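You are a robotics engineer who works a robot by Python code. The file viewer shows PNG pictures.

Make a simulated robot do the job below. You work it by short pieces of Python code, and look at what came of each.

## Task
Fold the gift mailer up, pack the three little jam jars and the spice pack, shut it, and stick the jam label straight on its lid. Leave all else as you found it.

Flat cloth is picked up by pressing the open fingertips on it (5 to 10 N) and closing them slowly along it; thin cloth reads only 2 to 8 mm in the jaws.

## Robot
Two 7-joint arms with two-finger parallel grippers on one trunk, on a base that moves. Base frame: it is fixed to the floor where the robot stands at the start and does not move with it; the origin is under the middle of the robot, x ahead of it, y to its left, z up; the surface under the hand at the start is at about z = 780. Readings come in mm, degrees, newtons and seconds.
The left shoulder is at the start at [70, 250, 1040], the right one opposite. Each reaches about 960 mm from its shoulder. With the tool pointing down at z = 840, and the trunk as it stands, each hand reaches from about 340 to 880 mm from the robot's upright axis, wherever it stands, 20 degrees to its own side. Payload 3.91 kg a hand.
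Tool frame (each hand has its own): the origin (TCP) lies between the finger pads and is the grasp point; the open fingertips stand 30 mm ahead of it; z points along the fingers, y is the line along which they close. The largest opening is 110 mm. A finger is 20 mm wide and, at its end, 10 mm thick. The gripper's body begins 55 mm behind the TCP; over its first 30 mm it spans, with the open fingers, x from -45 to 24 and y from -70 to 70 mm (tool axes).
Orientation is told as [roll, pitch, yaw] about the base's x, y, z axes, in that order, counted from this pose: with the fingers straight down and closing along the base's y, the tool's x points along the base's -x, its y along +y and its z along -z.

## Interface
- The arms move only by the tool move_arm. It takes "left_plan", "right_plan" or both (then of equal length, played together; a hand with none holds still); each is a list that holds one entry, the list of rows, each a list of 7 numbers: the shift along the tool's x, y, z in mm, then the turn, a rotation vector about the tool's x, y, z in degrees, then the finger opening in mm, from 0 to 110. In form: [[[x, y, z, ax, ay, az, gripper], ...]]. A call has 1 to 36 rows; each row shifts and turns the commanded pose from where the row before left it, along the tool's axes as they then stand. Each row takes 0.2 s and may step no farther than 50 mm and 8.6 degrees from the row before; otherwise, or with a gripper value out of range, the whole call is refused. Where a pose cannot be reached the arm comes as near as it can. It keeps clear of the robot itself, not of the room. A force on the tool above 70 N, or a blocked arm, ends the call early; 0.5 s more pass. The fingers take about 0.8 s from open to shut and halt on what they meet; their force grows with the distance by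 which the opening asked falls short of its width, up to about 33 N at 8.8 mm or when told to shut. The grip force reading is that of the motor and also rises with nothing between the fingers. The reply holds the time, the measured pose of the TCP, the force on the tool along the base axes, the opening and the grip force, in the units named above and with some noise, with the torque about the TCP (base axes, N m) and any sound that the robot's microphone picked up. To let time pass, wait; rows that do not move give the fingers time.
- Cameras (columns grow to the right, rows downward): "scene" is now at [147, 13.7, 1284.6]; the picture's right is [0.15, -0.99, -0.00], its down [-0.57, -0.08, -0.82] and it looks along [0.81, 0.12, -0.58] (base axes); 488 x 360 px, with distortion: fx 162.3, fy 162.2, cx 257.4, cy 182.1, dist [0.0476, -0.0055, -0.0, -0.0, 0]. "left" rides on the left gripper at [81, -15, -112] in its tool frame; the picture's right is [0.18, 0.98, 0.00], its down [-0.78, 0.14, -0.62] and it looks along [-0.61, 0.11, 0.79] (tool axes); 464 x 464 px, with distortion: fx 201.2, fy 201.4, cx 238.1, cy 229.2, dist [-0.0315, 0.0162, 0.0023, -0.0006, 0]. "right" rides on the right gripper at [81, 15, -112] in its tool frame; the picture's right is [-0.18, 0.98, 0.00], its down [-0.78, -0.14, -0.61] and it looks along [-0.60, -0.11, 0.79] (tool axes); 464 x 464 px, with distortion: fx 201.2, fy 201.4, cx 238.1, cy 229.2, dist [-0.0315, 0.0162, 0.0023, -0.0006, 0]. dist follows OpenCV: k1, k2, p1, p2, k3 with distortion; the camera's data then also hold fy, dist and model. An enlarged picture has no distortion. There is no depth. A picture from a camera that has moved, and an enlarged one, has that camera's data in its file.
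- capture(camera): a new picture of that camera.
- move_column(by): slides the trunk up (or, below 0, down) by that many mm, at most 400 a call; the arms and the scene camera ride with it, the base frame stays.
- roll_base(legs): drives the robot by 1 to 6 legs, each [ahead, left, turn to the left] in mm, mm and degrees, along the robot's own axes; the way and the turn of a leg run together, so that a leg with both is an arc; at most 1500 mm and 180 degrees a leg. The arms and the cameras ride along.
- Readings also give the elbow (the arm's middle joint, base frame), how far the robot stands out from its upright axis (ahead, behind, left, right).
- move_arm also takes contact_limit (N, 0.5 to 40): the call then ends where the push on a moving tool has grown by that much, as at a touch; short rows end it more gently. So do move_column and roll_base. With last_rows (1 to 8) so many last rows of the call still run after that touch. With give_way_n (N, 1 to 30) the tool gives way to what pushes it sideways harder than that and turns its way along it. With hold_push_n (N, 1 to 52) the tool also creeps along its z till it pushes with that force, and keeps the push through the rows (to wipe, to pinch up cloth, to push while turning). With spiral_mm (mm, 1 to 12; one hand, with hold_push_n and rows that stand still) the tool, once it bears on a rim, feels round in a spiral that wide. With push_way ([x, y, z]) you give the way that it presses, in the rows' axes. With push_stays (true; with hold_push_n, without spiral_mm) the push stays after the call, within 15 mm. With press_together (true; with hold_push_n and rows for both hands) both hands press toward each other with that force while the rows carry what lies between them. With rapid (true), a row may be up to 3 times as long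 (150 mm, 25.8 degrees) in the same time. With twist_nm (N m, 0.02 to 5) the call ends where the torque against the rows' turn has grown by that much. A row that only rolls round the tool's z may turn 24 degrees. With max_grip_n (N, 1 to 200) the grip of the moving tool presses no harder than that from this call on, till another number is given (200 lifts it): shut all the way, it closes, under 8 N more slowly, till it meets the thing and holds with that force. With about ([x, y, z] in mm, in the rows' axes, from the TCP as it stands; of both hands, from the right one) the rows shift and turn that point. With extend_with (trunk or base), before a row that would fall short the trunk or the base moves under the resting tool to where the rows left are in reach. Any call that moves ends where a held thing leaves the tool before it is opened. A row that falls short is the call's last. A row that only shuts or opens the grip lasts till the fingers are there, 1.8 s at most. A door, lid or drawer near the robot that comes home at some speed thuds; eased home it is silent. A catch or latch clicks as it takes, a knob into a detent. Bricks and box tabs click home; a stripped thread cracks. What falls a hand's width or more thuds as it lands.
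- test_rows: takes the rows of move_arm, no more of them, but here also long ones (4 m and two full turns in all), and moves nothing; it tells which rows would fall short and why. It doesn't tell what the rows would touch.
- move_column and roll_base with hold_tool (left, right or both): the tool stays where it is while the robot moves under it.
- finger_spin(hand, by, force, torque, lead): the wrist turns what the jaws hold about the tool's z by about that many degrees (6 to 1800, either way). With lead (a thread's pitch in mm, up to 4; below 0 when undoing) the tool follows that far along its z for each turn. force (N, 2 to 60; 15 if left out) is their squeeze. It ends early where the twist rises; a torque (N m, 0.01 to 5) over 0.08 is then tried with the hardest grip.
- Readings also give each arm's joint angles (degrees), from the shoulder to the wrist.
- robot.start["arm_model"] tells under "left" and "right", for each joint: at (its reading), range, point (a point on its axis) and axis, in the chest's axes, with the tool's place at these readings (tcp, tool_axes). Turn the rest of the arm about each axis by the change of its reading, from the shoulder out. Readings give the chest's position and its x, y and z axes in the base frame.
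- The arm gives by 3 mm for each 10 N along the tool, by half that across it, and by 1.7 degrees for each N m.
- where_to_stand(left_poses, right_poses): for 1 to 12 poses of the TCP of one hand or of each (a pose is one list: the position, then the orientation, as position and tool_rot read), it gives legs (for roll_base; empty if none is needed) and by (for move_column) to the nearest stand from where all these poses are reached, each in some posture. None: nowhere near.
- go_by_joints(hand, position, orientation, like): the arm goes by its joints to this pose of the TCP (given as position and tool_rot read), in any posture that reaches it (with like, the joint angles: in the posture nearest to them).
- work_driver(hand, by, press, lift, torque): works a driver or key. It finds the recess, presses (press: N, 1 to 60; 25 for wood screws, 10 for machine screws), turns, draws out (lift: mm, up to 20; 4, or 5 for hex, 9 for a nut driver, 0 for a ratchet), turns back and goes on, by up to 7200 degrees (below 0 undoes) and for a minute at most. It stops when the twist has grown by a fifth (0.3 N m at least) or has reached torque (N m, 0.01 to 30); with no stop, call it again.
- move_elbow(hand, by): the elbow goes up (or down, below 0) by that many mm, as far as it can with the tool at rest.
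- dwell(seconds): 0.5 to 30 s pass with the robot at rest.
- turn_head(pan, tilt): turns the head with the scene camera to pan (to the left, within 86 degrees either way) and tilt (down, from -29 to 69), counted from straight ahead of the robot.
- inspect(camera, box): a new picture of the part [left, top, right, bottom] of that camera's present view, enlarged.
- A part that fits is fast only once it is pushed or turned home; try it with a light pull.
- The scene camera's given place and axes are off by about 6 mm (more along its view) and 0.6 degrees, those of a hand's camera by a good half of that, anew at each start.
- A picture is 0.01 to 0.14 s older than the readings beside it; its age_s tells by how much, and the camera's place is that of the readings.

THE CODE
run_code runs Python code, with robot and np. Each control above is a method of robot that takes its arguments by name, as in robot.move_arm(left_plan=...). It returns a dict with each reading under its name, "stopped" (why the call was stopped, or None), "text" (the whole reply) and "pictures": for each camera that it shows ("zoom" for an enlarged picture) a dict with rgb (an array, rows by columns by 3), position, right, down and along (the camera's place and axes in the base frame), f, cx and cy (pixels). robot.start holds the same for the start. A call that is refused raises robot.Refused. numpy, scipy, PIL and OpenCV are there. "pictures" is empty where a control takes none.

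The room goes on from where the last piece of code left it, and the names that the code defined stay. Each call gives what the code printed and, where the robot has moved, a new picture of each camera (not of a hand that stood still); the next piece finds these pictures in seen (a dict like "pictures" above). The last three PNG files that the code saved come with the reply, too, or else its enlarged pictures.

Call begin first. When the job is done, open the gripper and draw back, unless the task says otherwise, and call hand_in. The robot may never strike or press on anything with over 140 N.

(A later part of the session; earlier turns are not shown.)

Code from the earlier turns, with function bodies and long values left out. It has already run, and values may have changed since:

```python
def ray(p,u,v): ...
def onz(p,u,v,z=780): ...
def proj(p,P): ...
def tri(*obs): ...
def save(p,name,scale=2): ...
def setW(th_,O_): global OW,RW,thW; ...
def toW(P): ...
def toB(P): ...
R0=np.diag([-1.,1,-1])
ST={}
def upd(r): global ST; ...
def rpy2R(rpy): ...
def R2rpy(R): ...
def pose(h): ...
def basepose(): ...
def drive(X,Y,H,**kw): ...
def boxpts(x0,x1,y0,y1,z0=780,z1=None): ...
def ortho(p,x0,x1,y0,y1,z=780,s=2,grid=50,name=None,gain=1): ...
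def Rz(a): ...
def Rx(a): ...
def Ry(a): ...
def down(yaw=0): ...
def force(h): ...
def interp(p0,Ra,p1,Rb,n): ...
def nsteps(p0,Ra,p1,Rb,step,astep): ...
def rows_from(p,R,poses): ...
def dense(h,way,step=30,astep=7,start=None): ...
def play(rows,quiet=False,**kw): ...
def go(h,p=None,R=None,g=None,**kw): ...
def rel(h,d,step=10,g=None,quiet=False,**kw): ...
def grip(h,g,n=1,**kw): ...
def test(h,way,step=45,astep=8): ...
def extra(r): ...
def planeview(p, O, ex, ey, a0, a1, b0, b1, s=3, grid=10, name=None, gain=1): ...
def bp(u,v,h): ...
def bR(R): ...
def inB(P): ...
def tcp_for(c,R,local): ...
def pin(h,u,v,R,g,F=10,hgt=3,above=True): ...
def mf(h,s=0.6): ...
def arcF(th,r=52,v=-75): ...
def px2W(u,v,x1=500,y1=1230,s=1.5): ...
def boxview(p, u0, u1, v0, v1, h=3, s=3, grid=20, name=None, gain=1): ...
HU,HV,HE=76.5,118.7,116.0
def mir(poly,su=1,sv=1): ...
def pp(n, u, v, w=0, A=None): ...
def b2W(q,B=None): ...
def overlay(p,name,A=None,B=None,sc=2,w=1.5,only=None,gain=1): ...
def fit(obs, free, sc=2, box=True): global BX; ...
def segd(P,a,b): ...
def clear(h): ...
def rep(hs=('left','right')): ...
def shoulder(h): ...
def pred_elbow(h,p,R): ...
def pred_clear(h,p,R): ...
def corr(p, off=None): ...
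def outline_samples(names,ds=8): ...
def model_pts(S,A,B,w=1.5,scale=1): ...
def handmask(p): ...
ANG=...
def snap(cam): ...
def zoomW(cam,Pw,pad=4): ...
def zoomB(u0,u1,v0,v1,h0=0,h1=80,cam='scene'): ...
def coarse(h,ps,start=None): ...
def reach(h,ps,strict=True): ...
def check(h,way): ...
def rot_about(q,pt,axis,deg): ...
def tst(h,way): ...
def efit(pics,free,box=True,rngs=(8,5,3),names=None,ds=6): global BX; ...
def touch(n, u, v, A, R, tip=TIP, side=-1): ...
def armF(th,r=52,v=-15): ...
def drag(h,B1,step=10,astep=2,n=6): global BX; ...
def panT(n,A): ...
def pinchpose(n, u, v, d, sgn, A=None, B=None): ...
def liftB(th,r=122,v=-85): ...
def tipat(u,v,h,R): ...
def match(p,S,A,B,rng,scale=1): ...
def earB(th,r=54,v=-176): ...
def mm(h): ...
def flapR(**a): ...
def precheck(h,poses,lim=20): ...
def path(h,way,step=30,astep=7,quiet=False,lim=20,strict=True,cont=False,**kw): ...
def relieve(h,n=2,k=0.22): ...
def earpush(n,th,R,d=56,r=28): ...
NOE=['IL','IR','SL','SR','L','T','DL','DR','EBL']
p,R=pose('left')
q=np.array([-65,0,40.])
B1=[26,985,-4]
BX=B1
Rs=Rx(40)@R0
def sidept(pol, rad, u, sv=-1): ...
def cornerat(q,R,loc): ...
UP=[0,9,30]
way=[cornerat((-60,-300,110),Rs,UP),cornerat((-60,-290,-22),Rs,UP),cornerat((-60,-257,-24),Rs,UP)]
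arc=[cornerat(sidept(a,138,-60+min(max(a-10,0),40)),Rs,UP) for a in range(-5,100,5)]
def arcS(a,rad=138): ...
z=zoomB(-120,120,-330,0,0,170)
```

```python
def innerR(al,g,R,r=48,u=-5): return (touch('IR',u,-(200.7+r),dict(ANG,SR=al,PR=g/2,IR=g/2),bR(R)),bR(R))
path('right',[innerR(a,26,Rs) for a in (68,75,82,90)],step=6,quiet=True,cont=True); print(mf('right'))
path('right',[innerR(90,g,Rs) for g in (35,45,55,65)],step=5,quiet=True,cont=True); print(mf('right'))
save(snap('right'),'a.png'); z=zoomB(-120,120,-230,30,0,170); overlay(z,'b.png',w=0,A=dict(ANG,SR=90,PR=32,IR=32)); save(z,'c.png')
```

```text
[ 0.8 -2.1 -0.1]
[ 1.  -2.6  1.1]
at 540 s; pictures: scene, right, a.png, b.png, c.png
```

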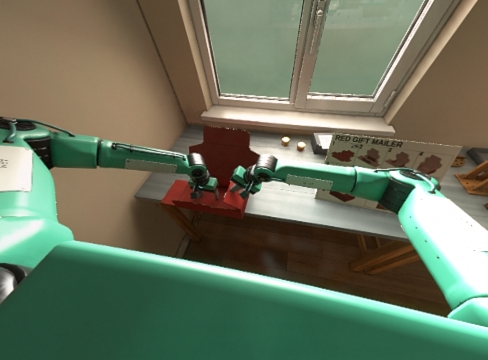

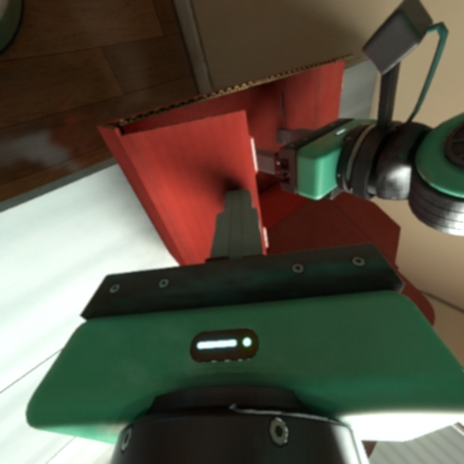

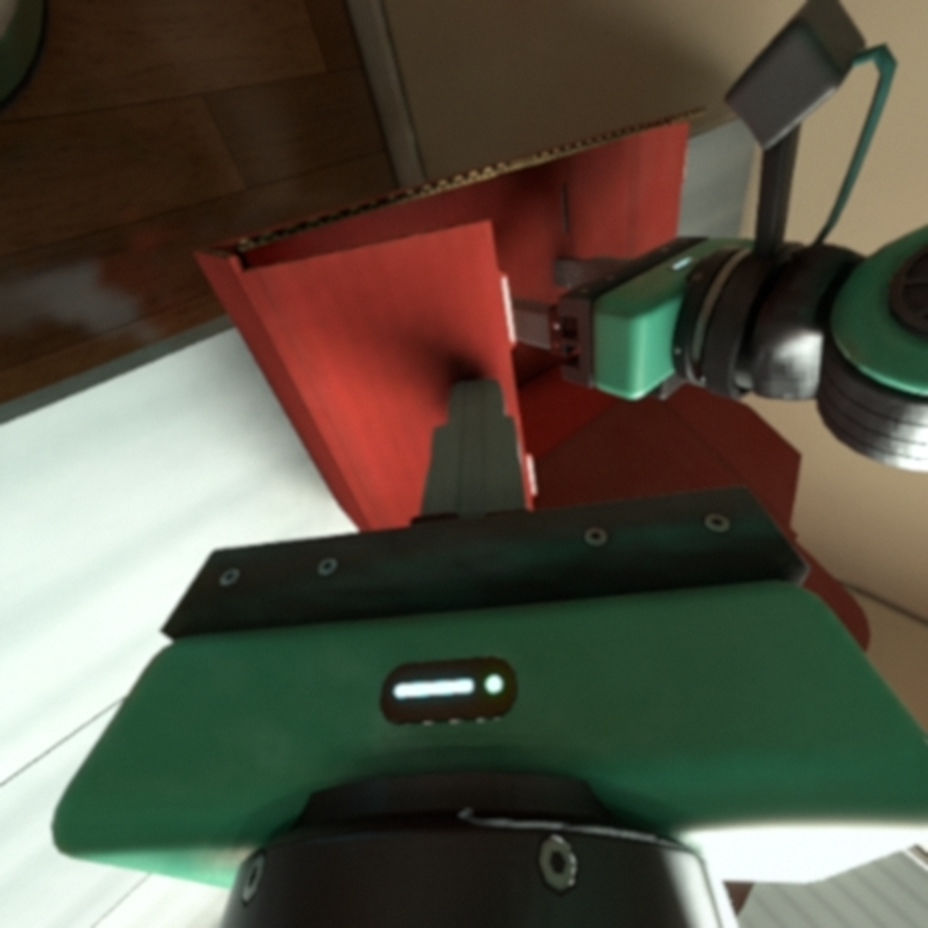

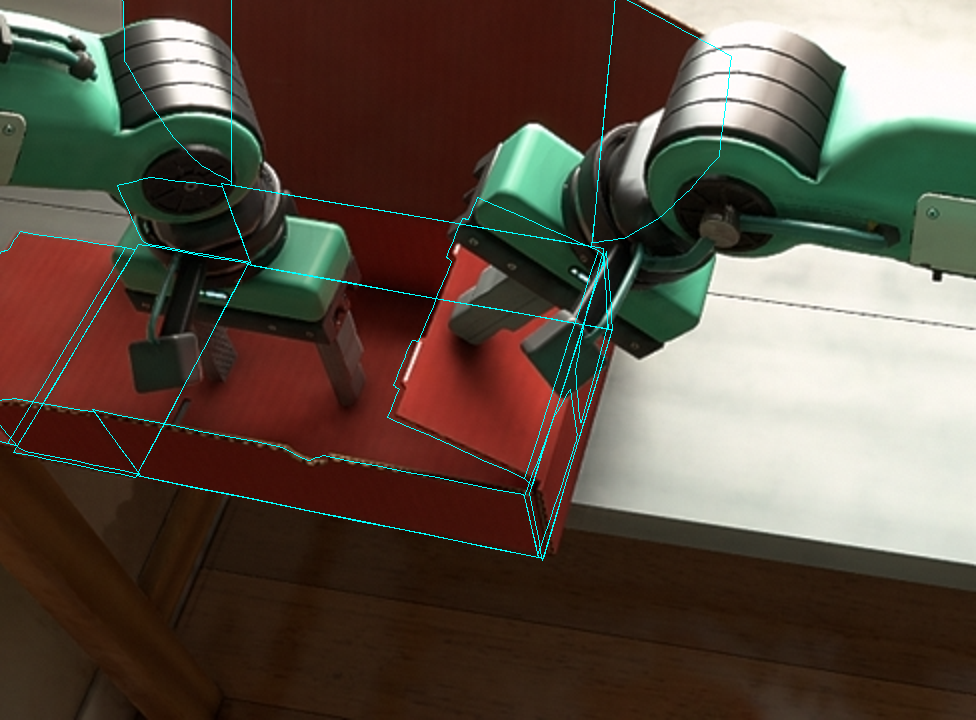

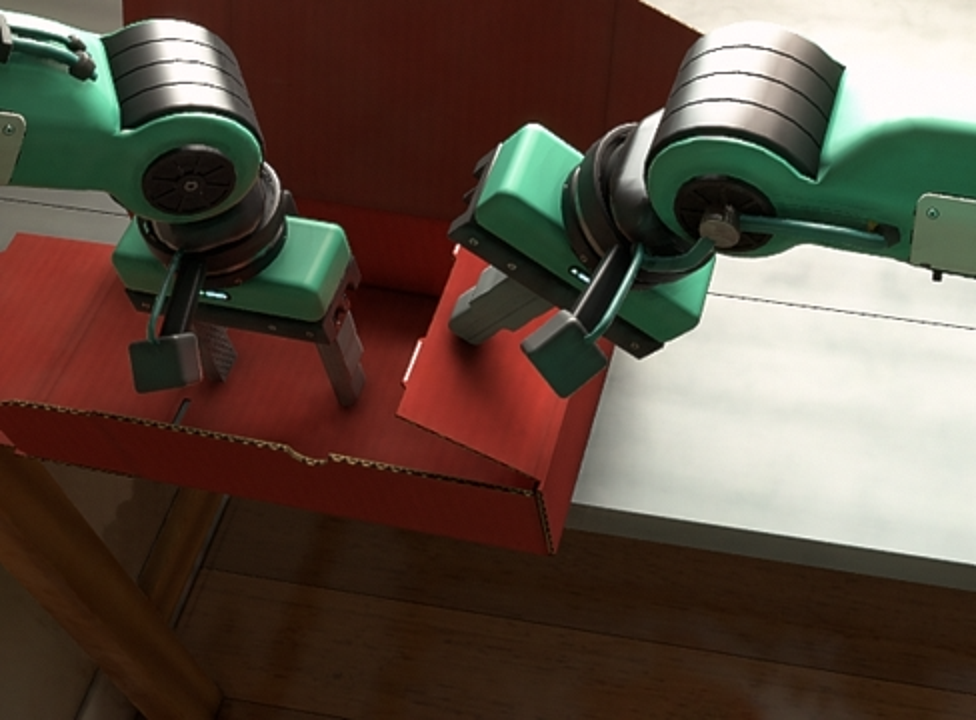

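```python
ANG.update(SR=90,PR=32,IR=32,F=89,B=89)
fit([(z,'SR',-77.5,-118.7,-1.5,554,553),(z,'F',-151,-116,0,536,491),(z,'F',-151,11,0,287,447),(z,'F',-151,-11,0,330,458),(z,'IR',-71,-273.7,-1.5,397,416),(z,'IL',71,273.7,1.5,18,234),(z,'base',-57,112.2,1.5,176,423),(z,'base',-25,112.2,1.5,187,399)],['IR','F'])
def innerRg(g,R,op,r=46,u=0,al=90):
    tip=np.array([[x,y,30.] for x in(-9,9) for y in ((op/2+1,op/2+9) if op>0 else (-9,9))])
    return (touch('IR',u,-(200.7+r),dict(ANG,SR=al,PR=g/2,IR=g/2),bR(R),tip=tip),bR(R),op)
path('right',[innerRg(70,Rx(t)@R0,0) for t in (35,25,15,5,0)],step=5,astep=4,cont=True); print(mf('right'))
path('right',[innerRg(72,R0,op) for op in range(4,80,6)],step=5,cont=True); print(mf('right'))
save(snap('right'),'a.png'); z=zoomB(-120,120,-230,30,0,170); overlay(z,'b.png',w=0,A=dict(ANG,SR=90,PR=36,IR=36))
```

```text
BX [ 30.1 989.1  -1.2] {'IR': 42.5, 'F': 83.8} res [ 1. -6. -4.  1.  2.  1.  1. -2. -2. -1.  3. -5. -6. 18.  6. -5.]
 right: p [ 27.7 909.4 911. ] rpy [ 0.1 -0.3 -1.4] F [0.1 0.6 1.9] open 0.0 gf 24.4 elbow [ -20.  545. 1167.]
[0.  0.6 1.8]
 right: p [ 26.5 873.3 908. ] rpy [ 0.4 -0.4 -1.6] F [1.5 1.4 1.4] open 76.3 gf 0.8 elbow [ -14.  507. 1169.]
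[1.2 0.5 1.8]
at 548 s; pictures: scene, right, a.png, b.png
```

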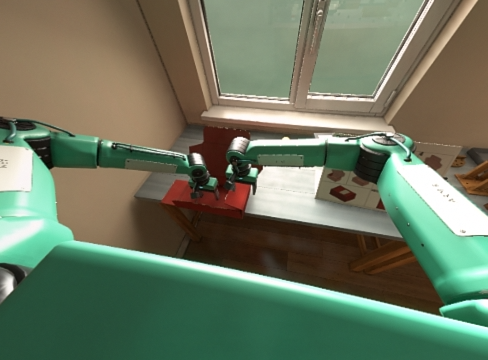

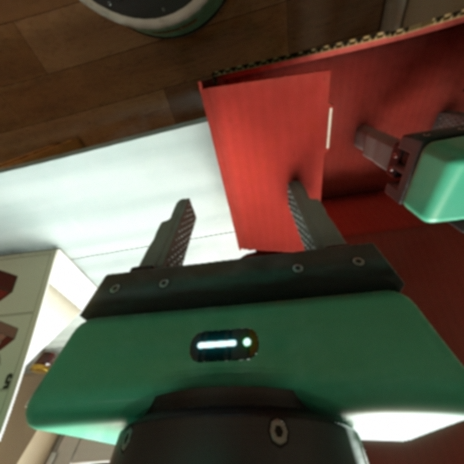

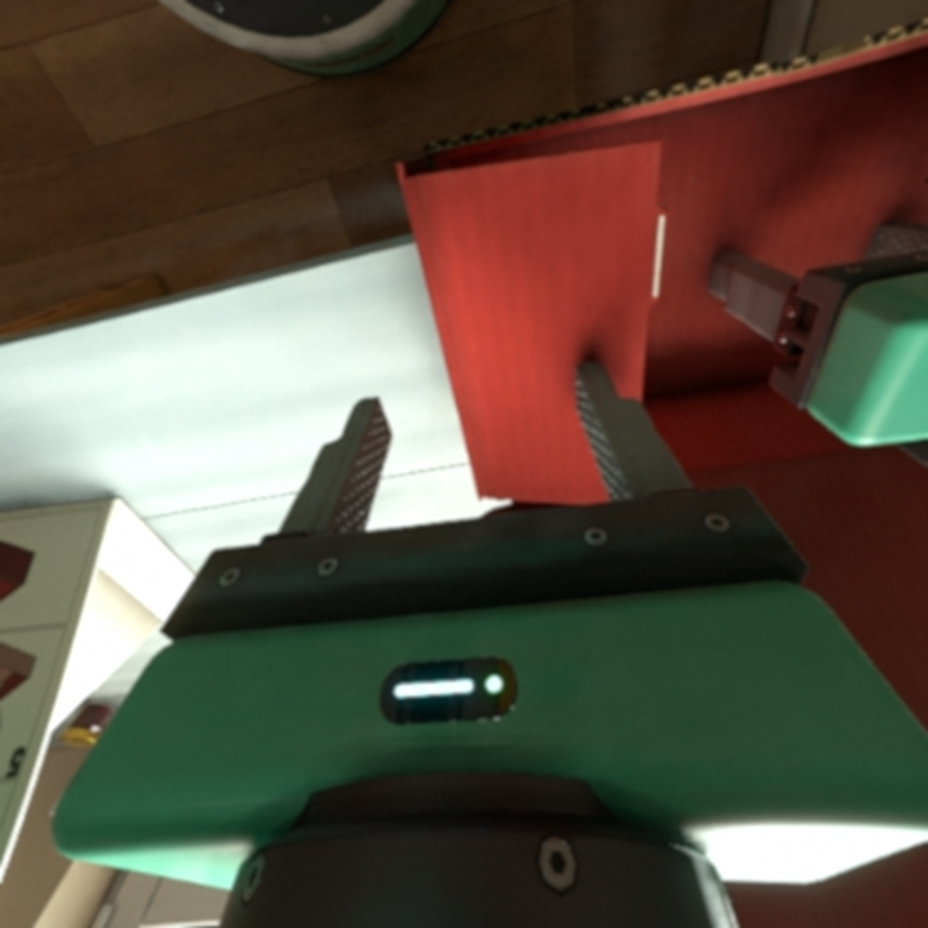

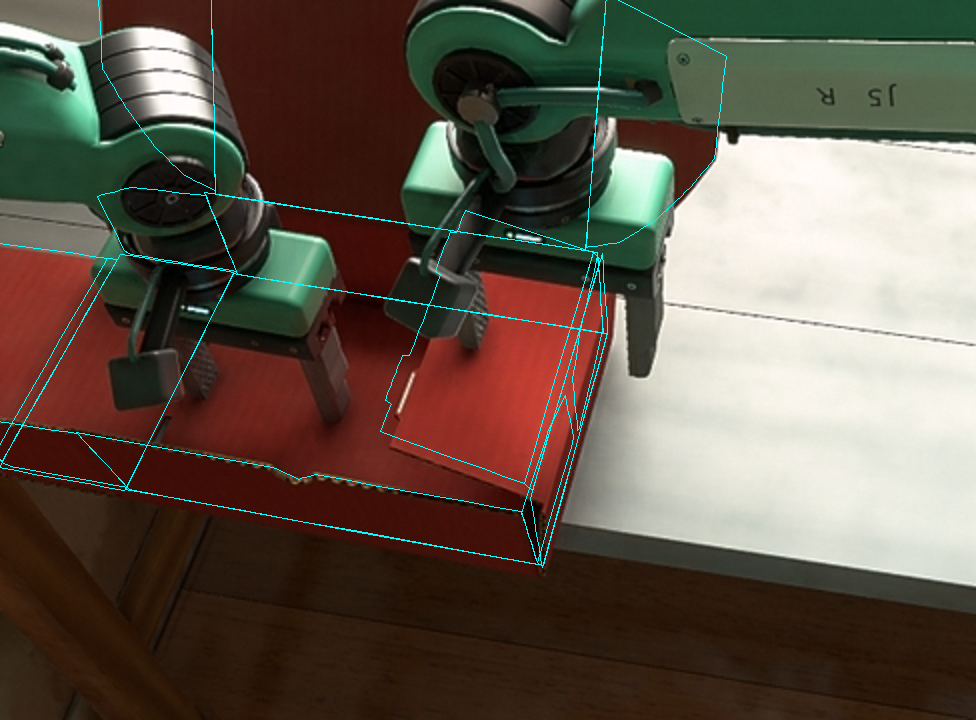

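```python
pr_=snap('right'); ANG.update(PR=36,IR=36,F=89)
fit([(z,'SR',-77.5,-118.7,-1.5,546,573),(z,'F',-151,-116,0,537,503),(z,'F',-151,11,0,272,467),(z,'F',-151,-11,0,316,476),(z,'IR',-71,-273.7,-1.5,391,448),(z,'base',-25,112.2,1.5,170,417),
     (pr_,'SR',-77.5,-194.2,-1.5,398,165),(pr_,'SR',77.5,-194.2,-1.5,480,498),(pr_,'IR',-71,-273.7,-1.5,660,143),(pr_,'F',-151,-116,0,428,150)],['IR','F','SR'])
overlay(z,'b.png',w=-1.5); overlay(pr_,'a.png',w=-1.5,only=['SR','PR','IR','F','base','B'])
```

```text
BX [ 24.6 987.8  -1.6] {'IR': 43.5, 'F': 88.0, 'SR': 86.0} res [ -2.   6. -14.  10.   3.  -0.   1.  -1.  -2.  -1.   3.   2.  -1.   4.   1.   3.  -0.  -1.  -4.   6.]
at 548 s; pictures: b.png, a.png
```

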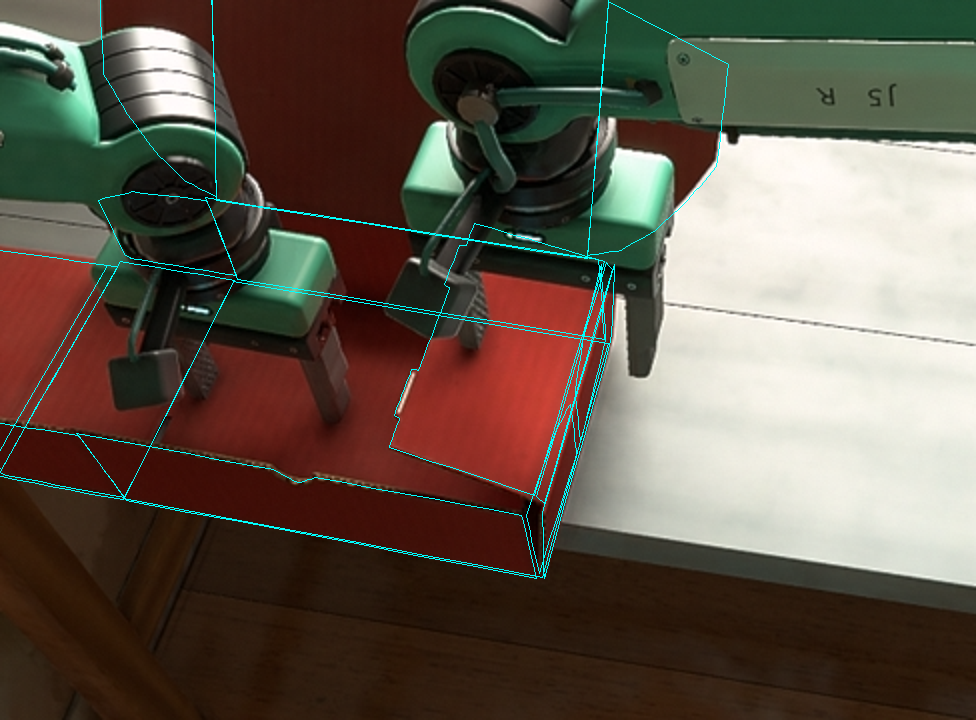

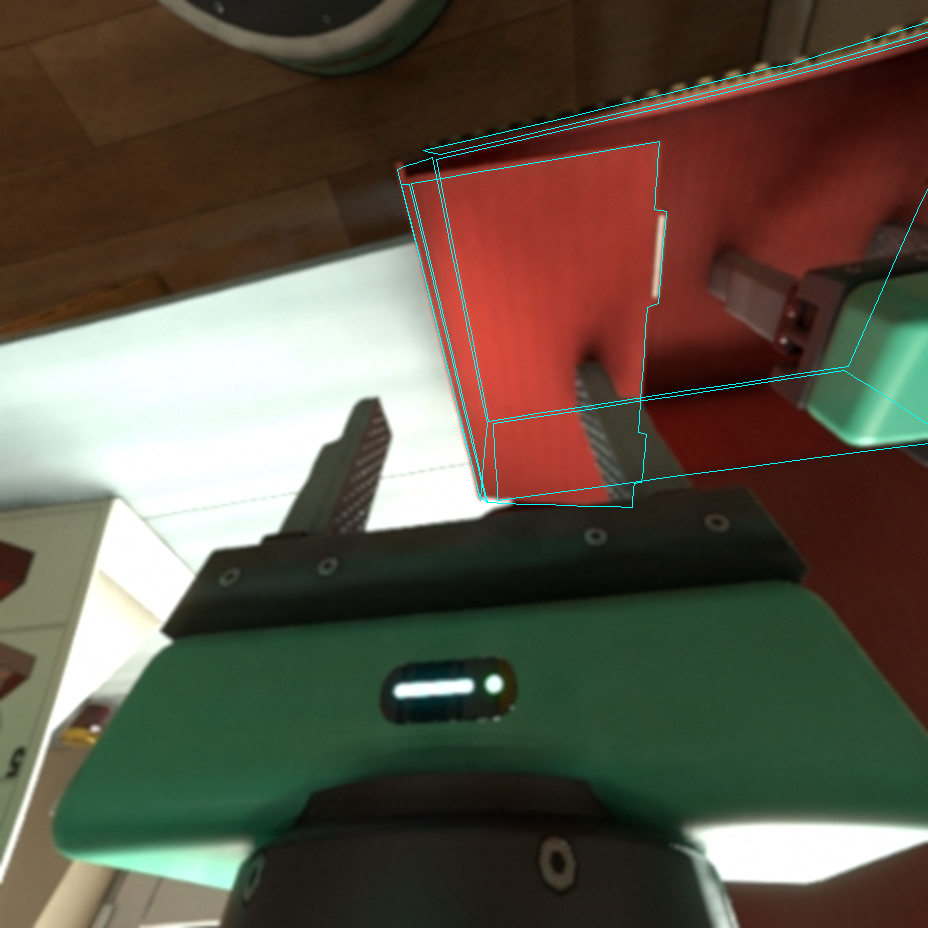

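```python
def roll(g,r=46,vo=None):
    P,R,_=innerRg(g,R0,60,r=r); vi=inB(P)[1]+30   # inner pad's v
    if vo is None: vo=np.interp(g,[72,100,115,125,160],[-154,-142,-128,-124,-122])
    op=max(vi-vo,0); q=inB(P); q[1]=(vi+vo)/2
    return (b2W(q),R,float(op))
for g in (72,90,110,130,150,165): print(g,inB(roll(g)[0]),round(roll(g)[2]))
r=path('right',[roll(g) for g in range(76,117,4)],step=5,cont=True,contact_limit=10); print(mf('right'))
if not r['stopped']:
    r=path('right',[roll(g) for g in range(120,141,4)],step=5,cont=True,contact_limit=10); print(mf('right'))
save(snap('right'),'a.png'); z=zoomB(-120,120,-230,30,0,130); save(z,'b.png'); save(snap('left'),'c.png')
```

```text
72 [  -0.  -116.3  128.5] 75
90 [  -0.  -109.7  113.1] 73
110 [  -0.  -102.5   97. ] 60
130 [   0.  -100.9   81.8] 46
150 [  -0.  -105.9   69.8] 33
165 [  -0.  -111.    63.9] 22
 right: p [ 22.1 888.5 872.5] rpy [ 0.2 -0.3 -1.7] F [1.1 0.5 1.3] open 53.8 gf 0.7 elbow [ -21.  530. 1144.]
[0.5 0.2 1.6]
 right: p [ 22.8 885.7 857. ] rpy [ 0.3 -0.4 -1.9] F [0.1 1.5 1.9] open 40.1 gf 0.9 elbow [ -21.  527. 1139.]
[-0.1  1.6  2.7]
at 554 s; pictures: scene, right, a.png, b.png, c.png
```

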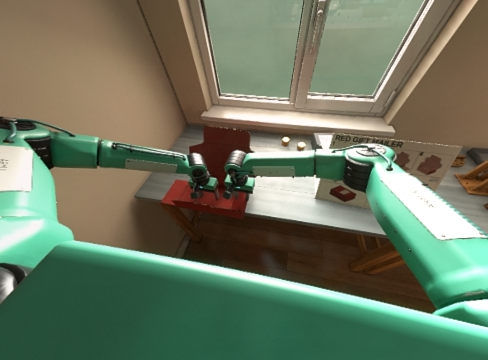

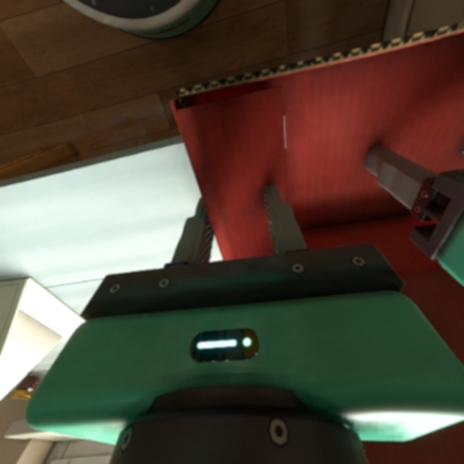

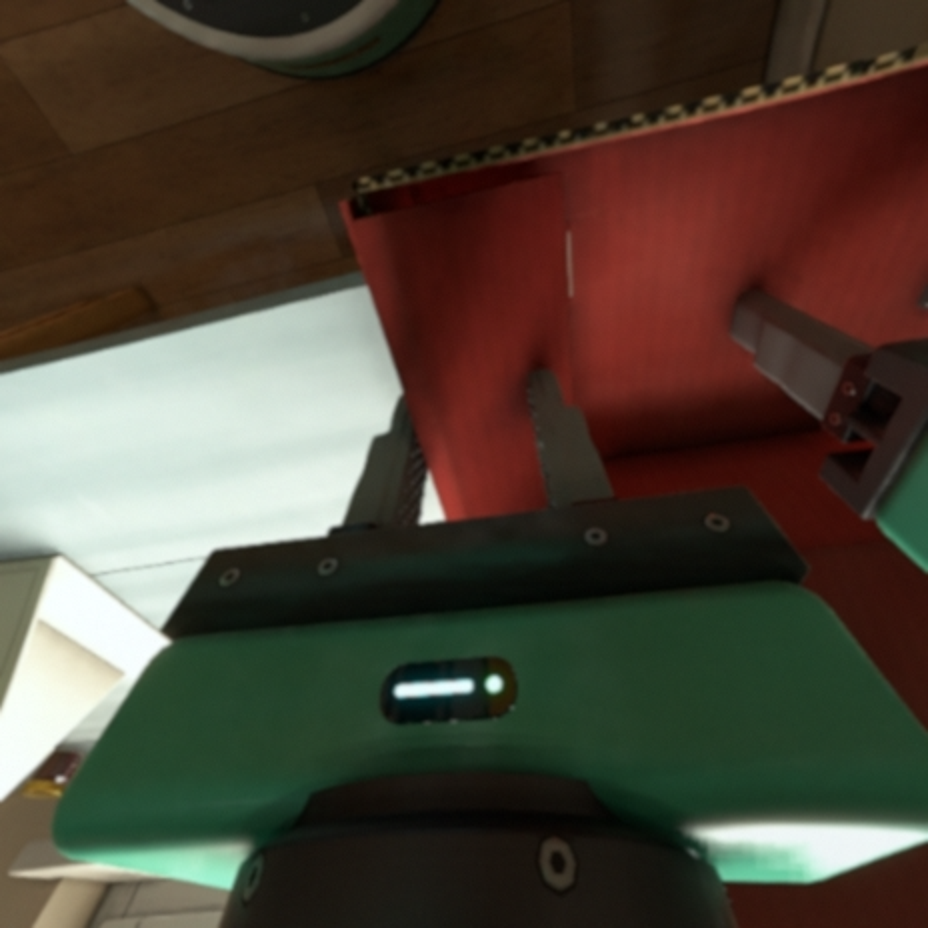

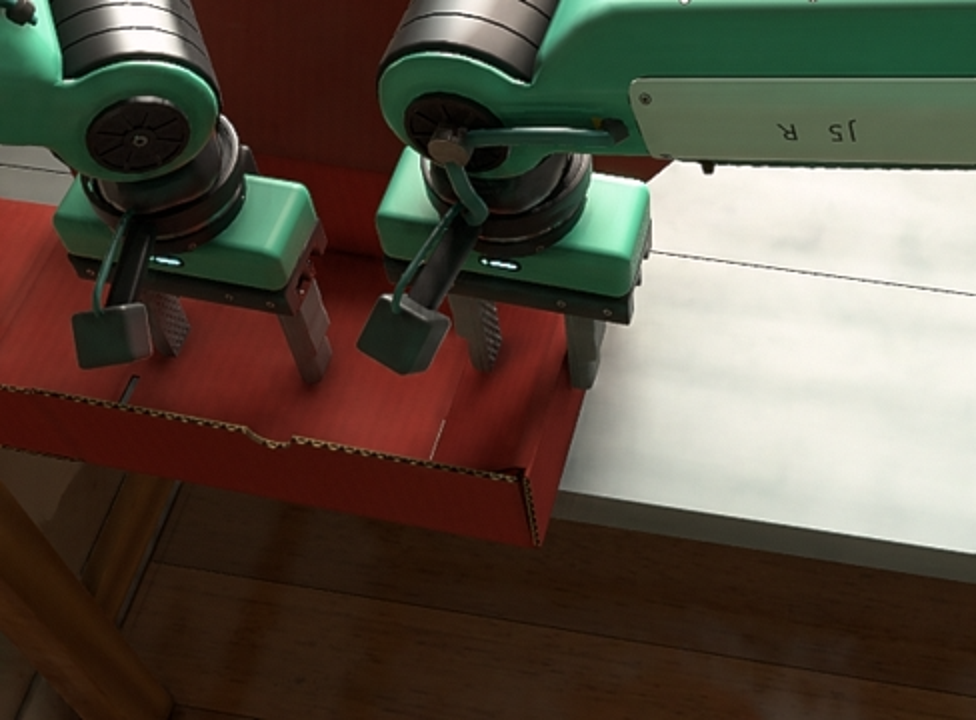

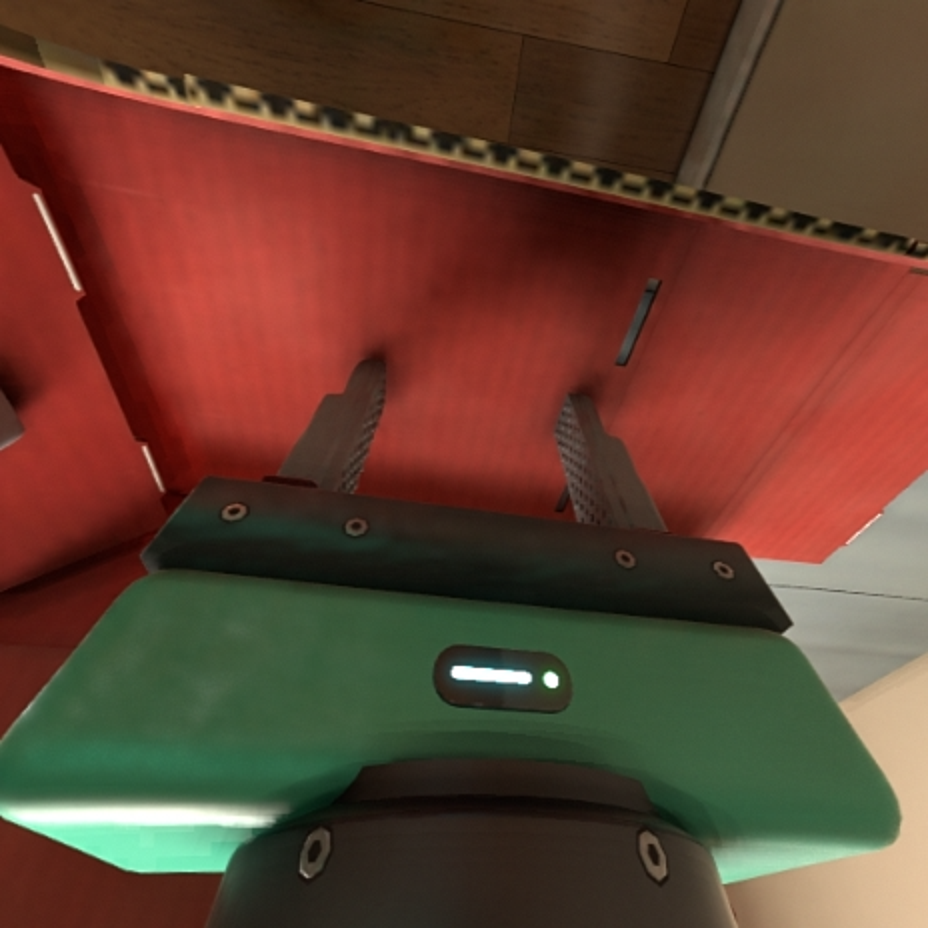

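```python
r=path('right',[roll(g,r=np.interp(g,[140,165],[46,54])) for g in range(143,166,3)],step=4,cont=True,contact_limit=12); print(mf('right'))
save(snap('left'),'a.png')
if not r['stopped']:
    for op in (19,16,13,10):
        r=path('right',[(bp(0,-121+op/2,54),bR(R0),op)]*2,step=2,cont=True,quiet=True); print(op,mf('right',0.5),ST['right_opening'],ST['right_grip_force'])
save(snap('left'),'c.png'); save(snap('right'),'b.png')
```

```text
right: p [ 19.4 880.3 838.8] rpy [ 0.3 -0.5 -1.8] F [0.9 3.4 5.6] open 25.3 gf 3.1 elbow [ -24.  525. 1131.]
[0.7 2.6 4.8]
19 [-2.3  0.5 12.4] 23.1 16.1
16 [-1.8  2.  11.8] 21.6 19.2
13 [-2.3  0.8 12.1] 19.8 28.6
10 [-2.   3.9 11.9] 19.6 27.4
at 561 s; pictures: scene, right, a.png, c.png, b.png
```

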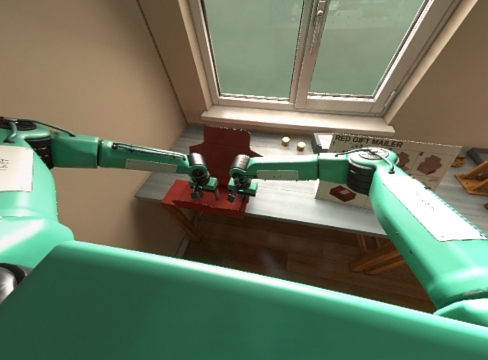

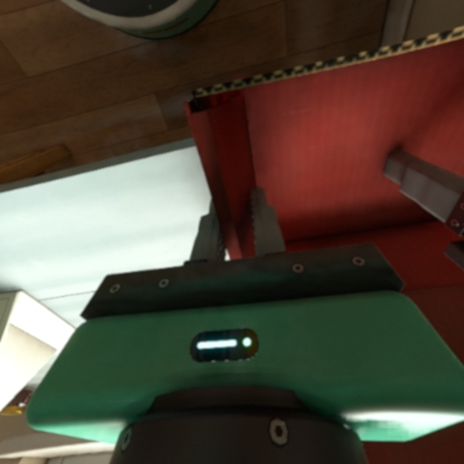

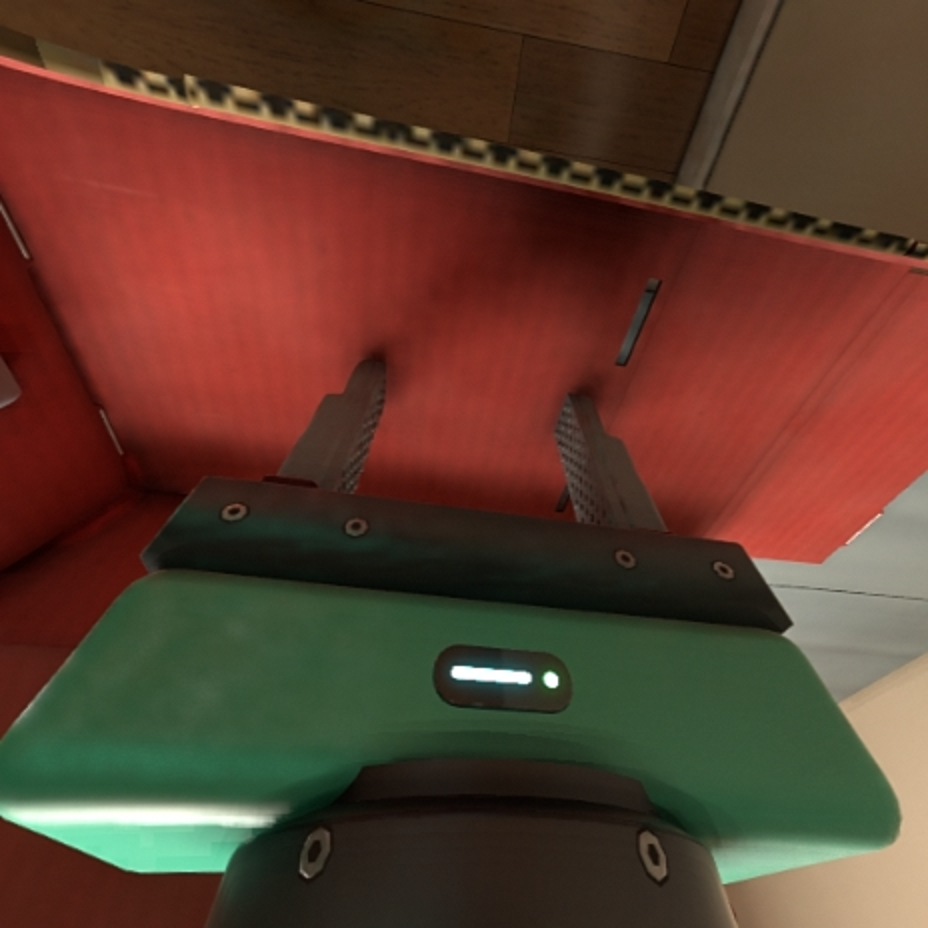

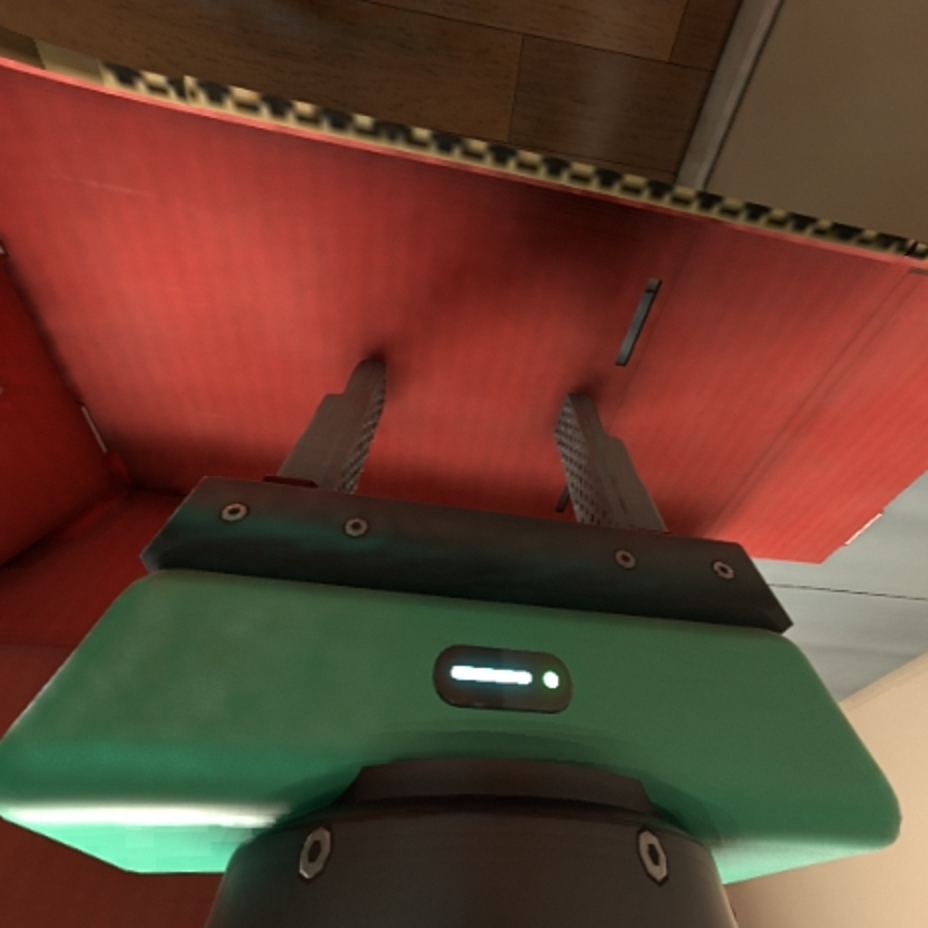

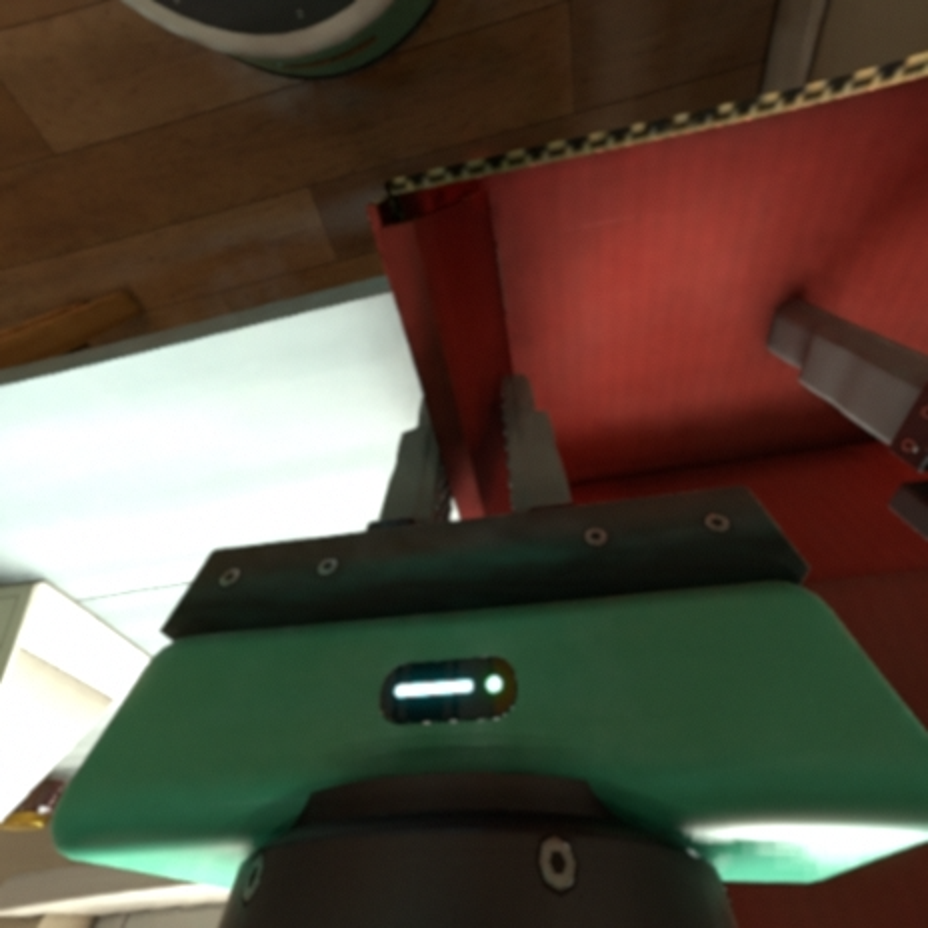

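```python
for i in range(7):
    r=rel('right',[0,0,1.2],step=1.2,g=7,quiet=True); F=mf('right',0.5); print(i,F,ST['right_opening'],ST['right_grip_force'],inB(pose('right')[0]),force('left'))
    if ST['right_opening']<11.5 or F[2]<-6: break
save(snap('left'),'c.png'); save(snap('right'),'b.png')
```

```text
0 [-1.8  4.6  9.2] 19.6 26.4 [  -0.4 -111.5   59.1] [-0.5 -0.1 27.1]
1 [0.7 4.1 7.2] 19.3 26.3 [  -0.4 -111.7   59.1] [-1.5 -0.4 27.8]
2 [1.4 2.2 7.8] 14.2 26.9 [  -0.7 -114.    60.5] [-1.8 -0.5 28.1]
3 [-1.1  1.9  5.3] 13.8 26.0 [  -0.7 -114.    60.5] [-0.9 -0.3 27.5]
4 [0.2 0.1 3.6] 11.8 16.3 [  -1.2 -114.5   59.5] [-2.4 -0.5 27.6]
5 [-0.8  2.4  1.1] 10.5 12.6 [  -0.2 -116.1   60.1] [-1.5 -0.4 28.1]
at 568 s; pictures: scene, right, c.png, b.png
```

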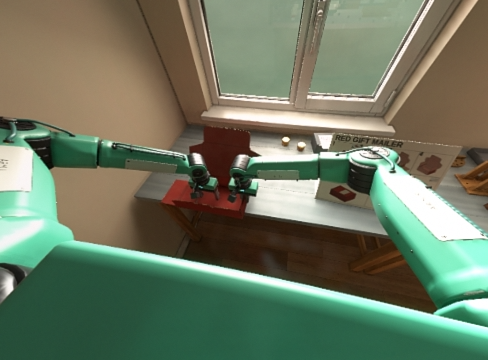

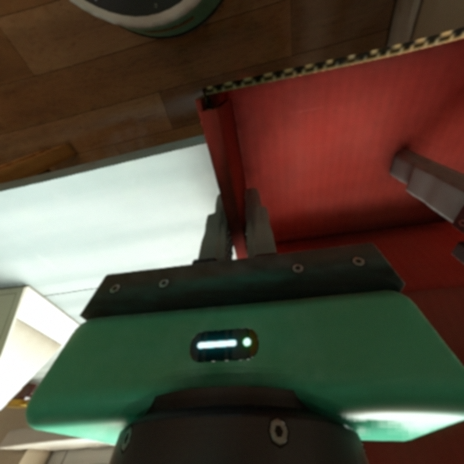

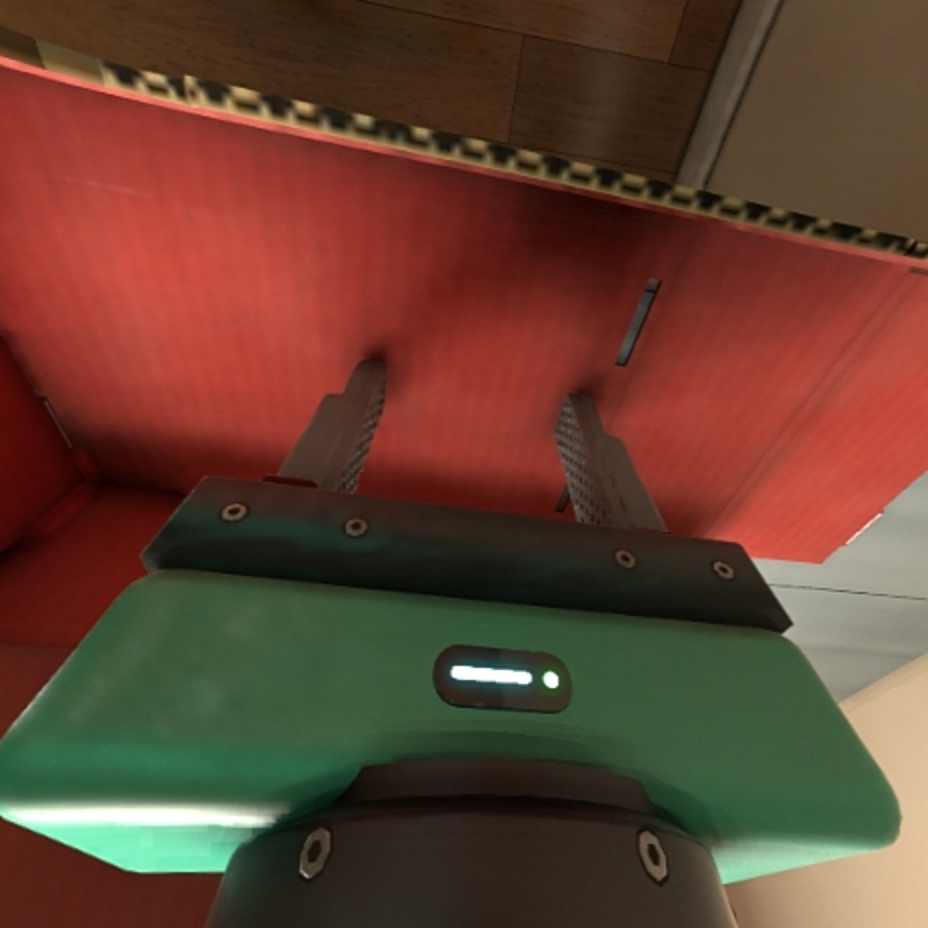

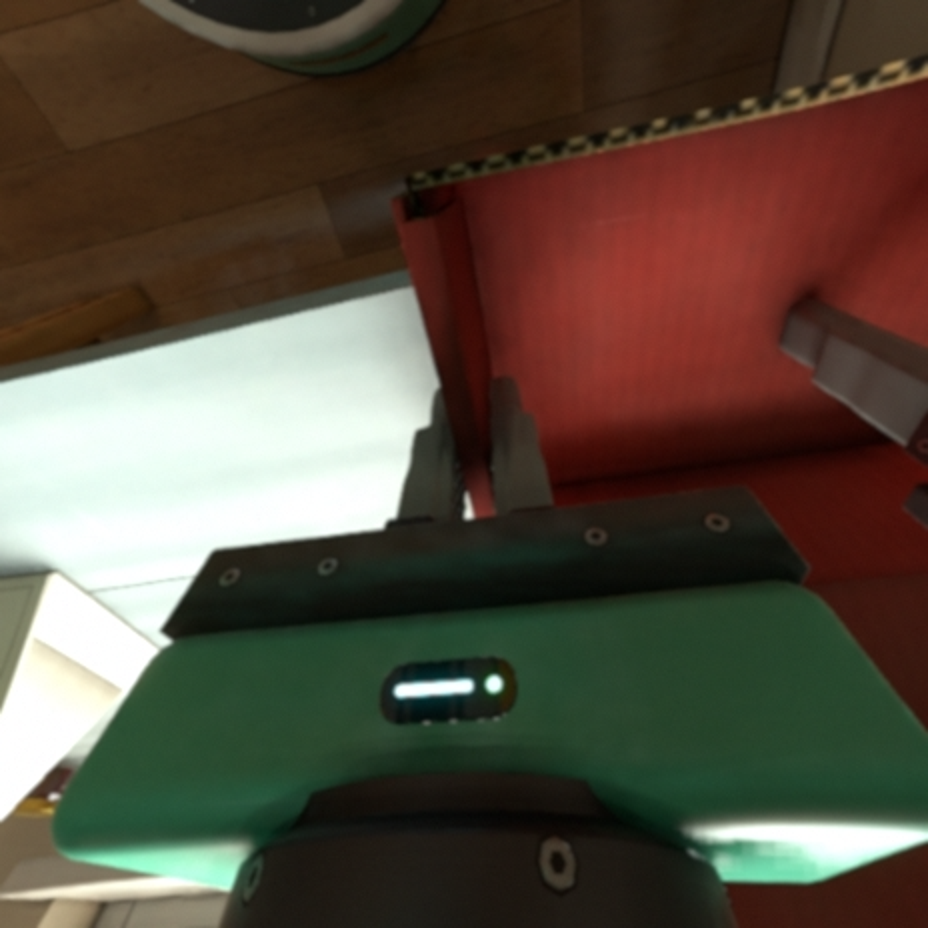

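```python
r=grip('right',0,n=4); print(r['text'])
def zoompx(cam,box):
    z=robot.inspect(camera=cam,box=box)['pictures']['zoom']; z['cam']=cam; return corr(z)
save(zoompx('left',[0,140,110,260]),'a.png',1.5)
```

```text
right: p [ 21.3 871.2 840.1] rpy [ 0.1 -0.4 -1.6] F [-1.   0.1  0.6] open 8.4 gf 33.3 elbow [ -24.  518. 1130.]
t: 568.8
left_position: [1031.8, 842.2, 812.7]
left_tool_rot: [0.1, -0.1, -39.6]
left_contact_force: [-1.8, 0.5, 28.8]
left_mean force: [-1.68, 1.16, 28.09]
left_still pressing with: 28
left_moment: [0.18, -0.01, 0.24]
left_opening: 70.5
left_grip_force: 0.2
left_joint angles: [87.7, 54.6, -123.1, 106.4, 77.1, -56.9, 54.1]
left_elbow: [1028.7, 1154.6, 1207.8]
right_position: [918.2, 703.2, 840.1]
right_tool_rot: [0.1, -0.4, -39.1]
right_contact_force: [-0.7, 0.7, 0.6]
right_mean force: [-0.63, 1.02, 0.59]
right_moment: [0.01, -0.04, -0.09]
right_opening: 8.4
right_grip_force: 33.3
right_joint angles: [76.4, -2.7, -104.1, 80.7, -102.0, 74.9, -91.8]
right_elbow: [667.3, 451.0, 1130.5]
right joints allow a turn about the tool's z of: [290.0, -80.0]
trunk travel left (down, up): [-665.0, 275.0]
robot x, y, heading: [435.8, 895.2, -37.6]
stands out: [563.0, 290.0, 652.0, 312.0]
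chest position: [436.7, 894.3, 1229.1]
chest axes: [[0.7928, -0.6095, -0.0015], [0.6095, 0.7928, -0.0003], [0.0014, -0.0006, 1.0]]
head pan, tilt: [10.0, 52.1]
at 569 s; pictures: scene, a.png
```

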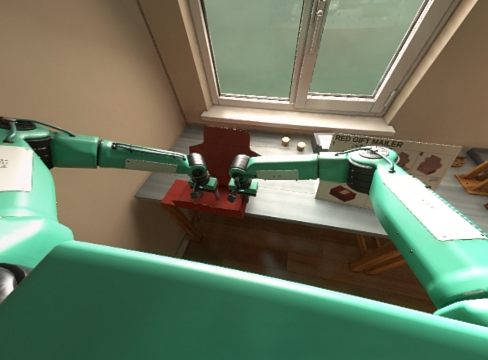

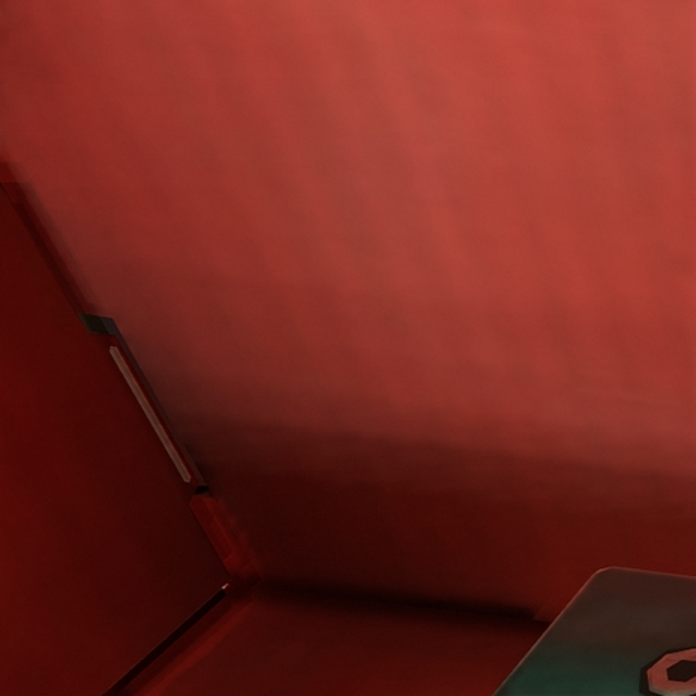

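```python
for i in range(6):
    r=rel('right',[0,0,-1.3],step=1.3,g=4,quiet=True); F=mf('right',0.5); print(i,F,ST['right_opening'],ST['right_grip_force'],inB(pose('right')[0]))
    if F[2]>18: break
z=zoompx('left',[0,140,110,260]); save(z,'a.png',1.5,); save(snap('right'),'b.png')
```

```text
0 [-0.8 -2.1  0.8] 8.6 18.0 [  -0.2 -116.6   60.1]
1 [-0.5 -2.7  2.8] 8.6 17.6 [  -0.2 -116.6   60.1]
2 [-0.9 -2.8  8. ] 8.6 17.9 [  -0.2 -116.5   60. ]
3 [-0.8 -2.9  9.8] 8.6 17.2 [  -0.1 -116.4   60. ]
4 [-1.4 -3.3 13.6] 9.0 17.9 [  -1.3 -116.6   59.2]
5 [-4.2 -4.5 13.8] 9.0 18.3 [  -1.3 -116.5   59. ]
at 574 s; pictures: scene, a.png, b.png
```

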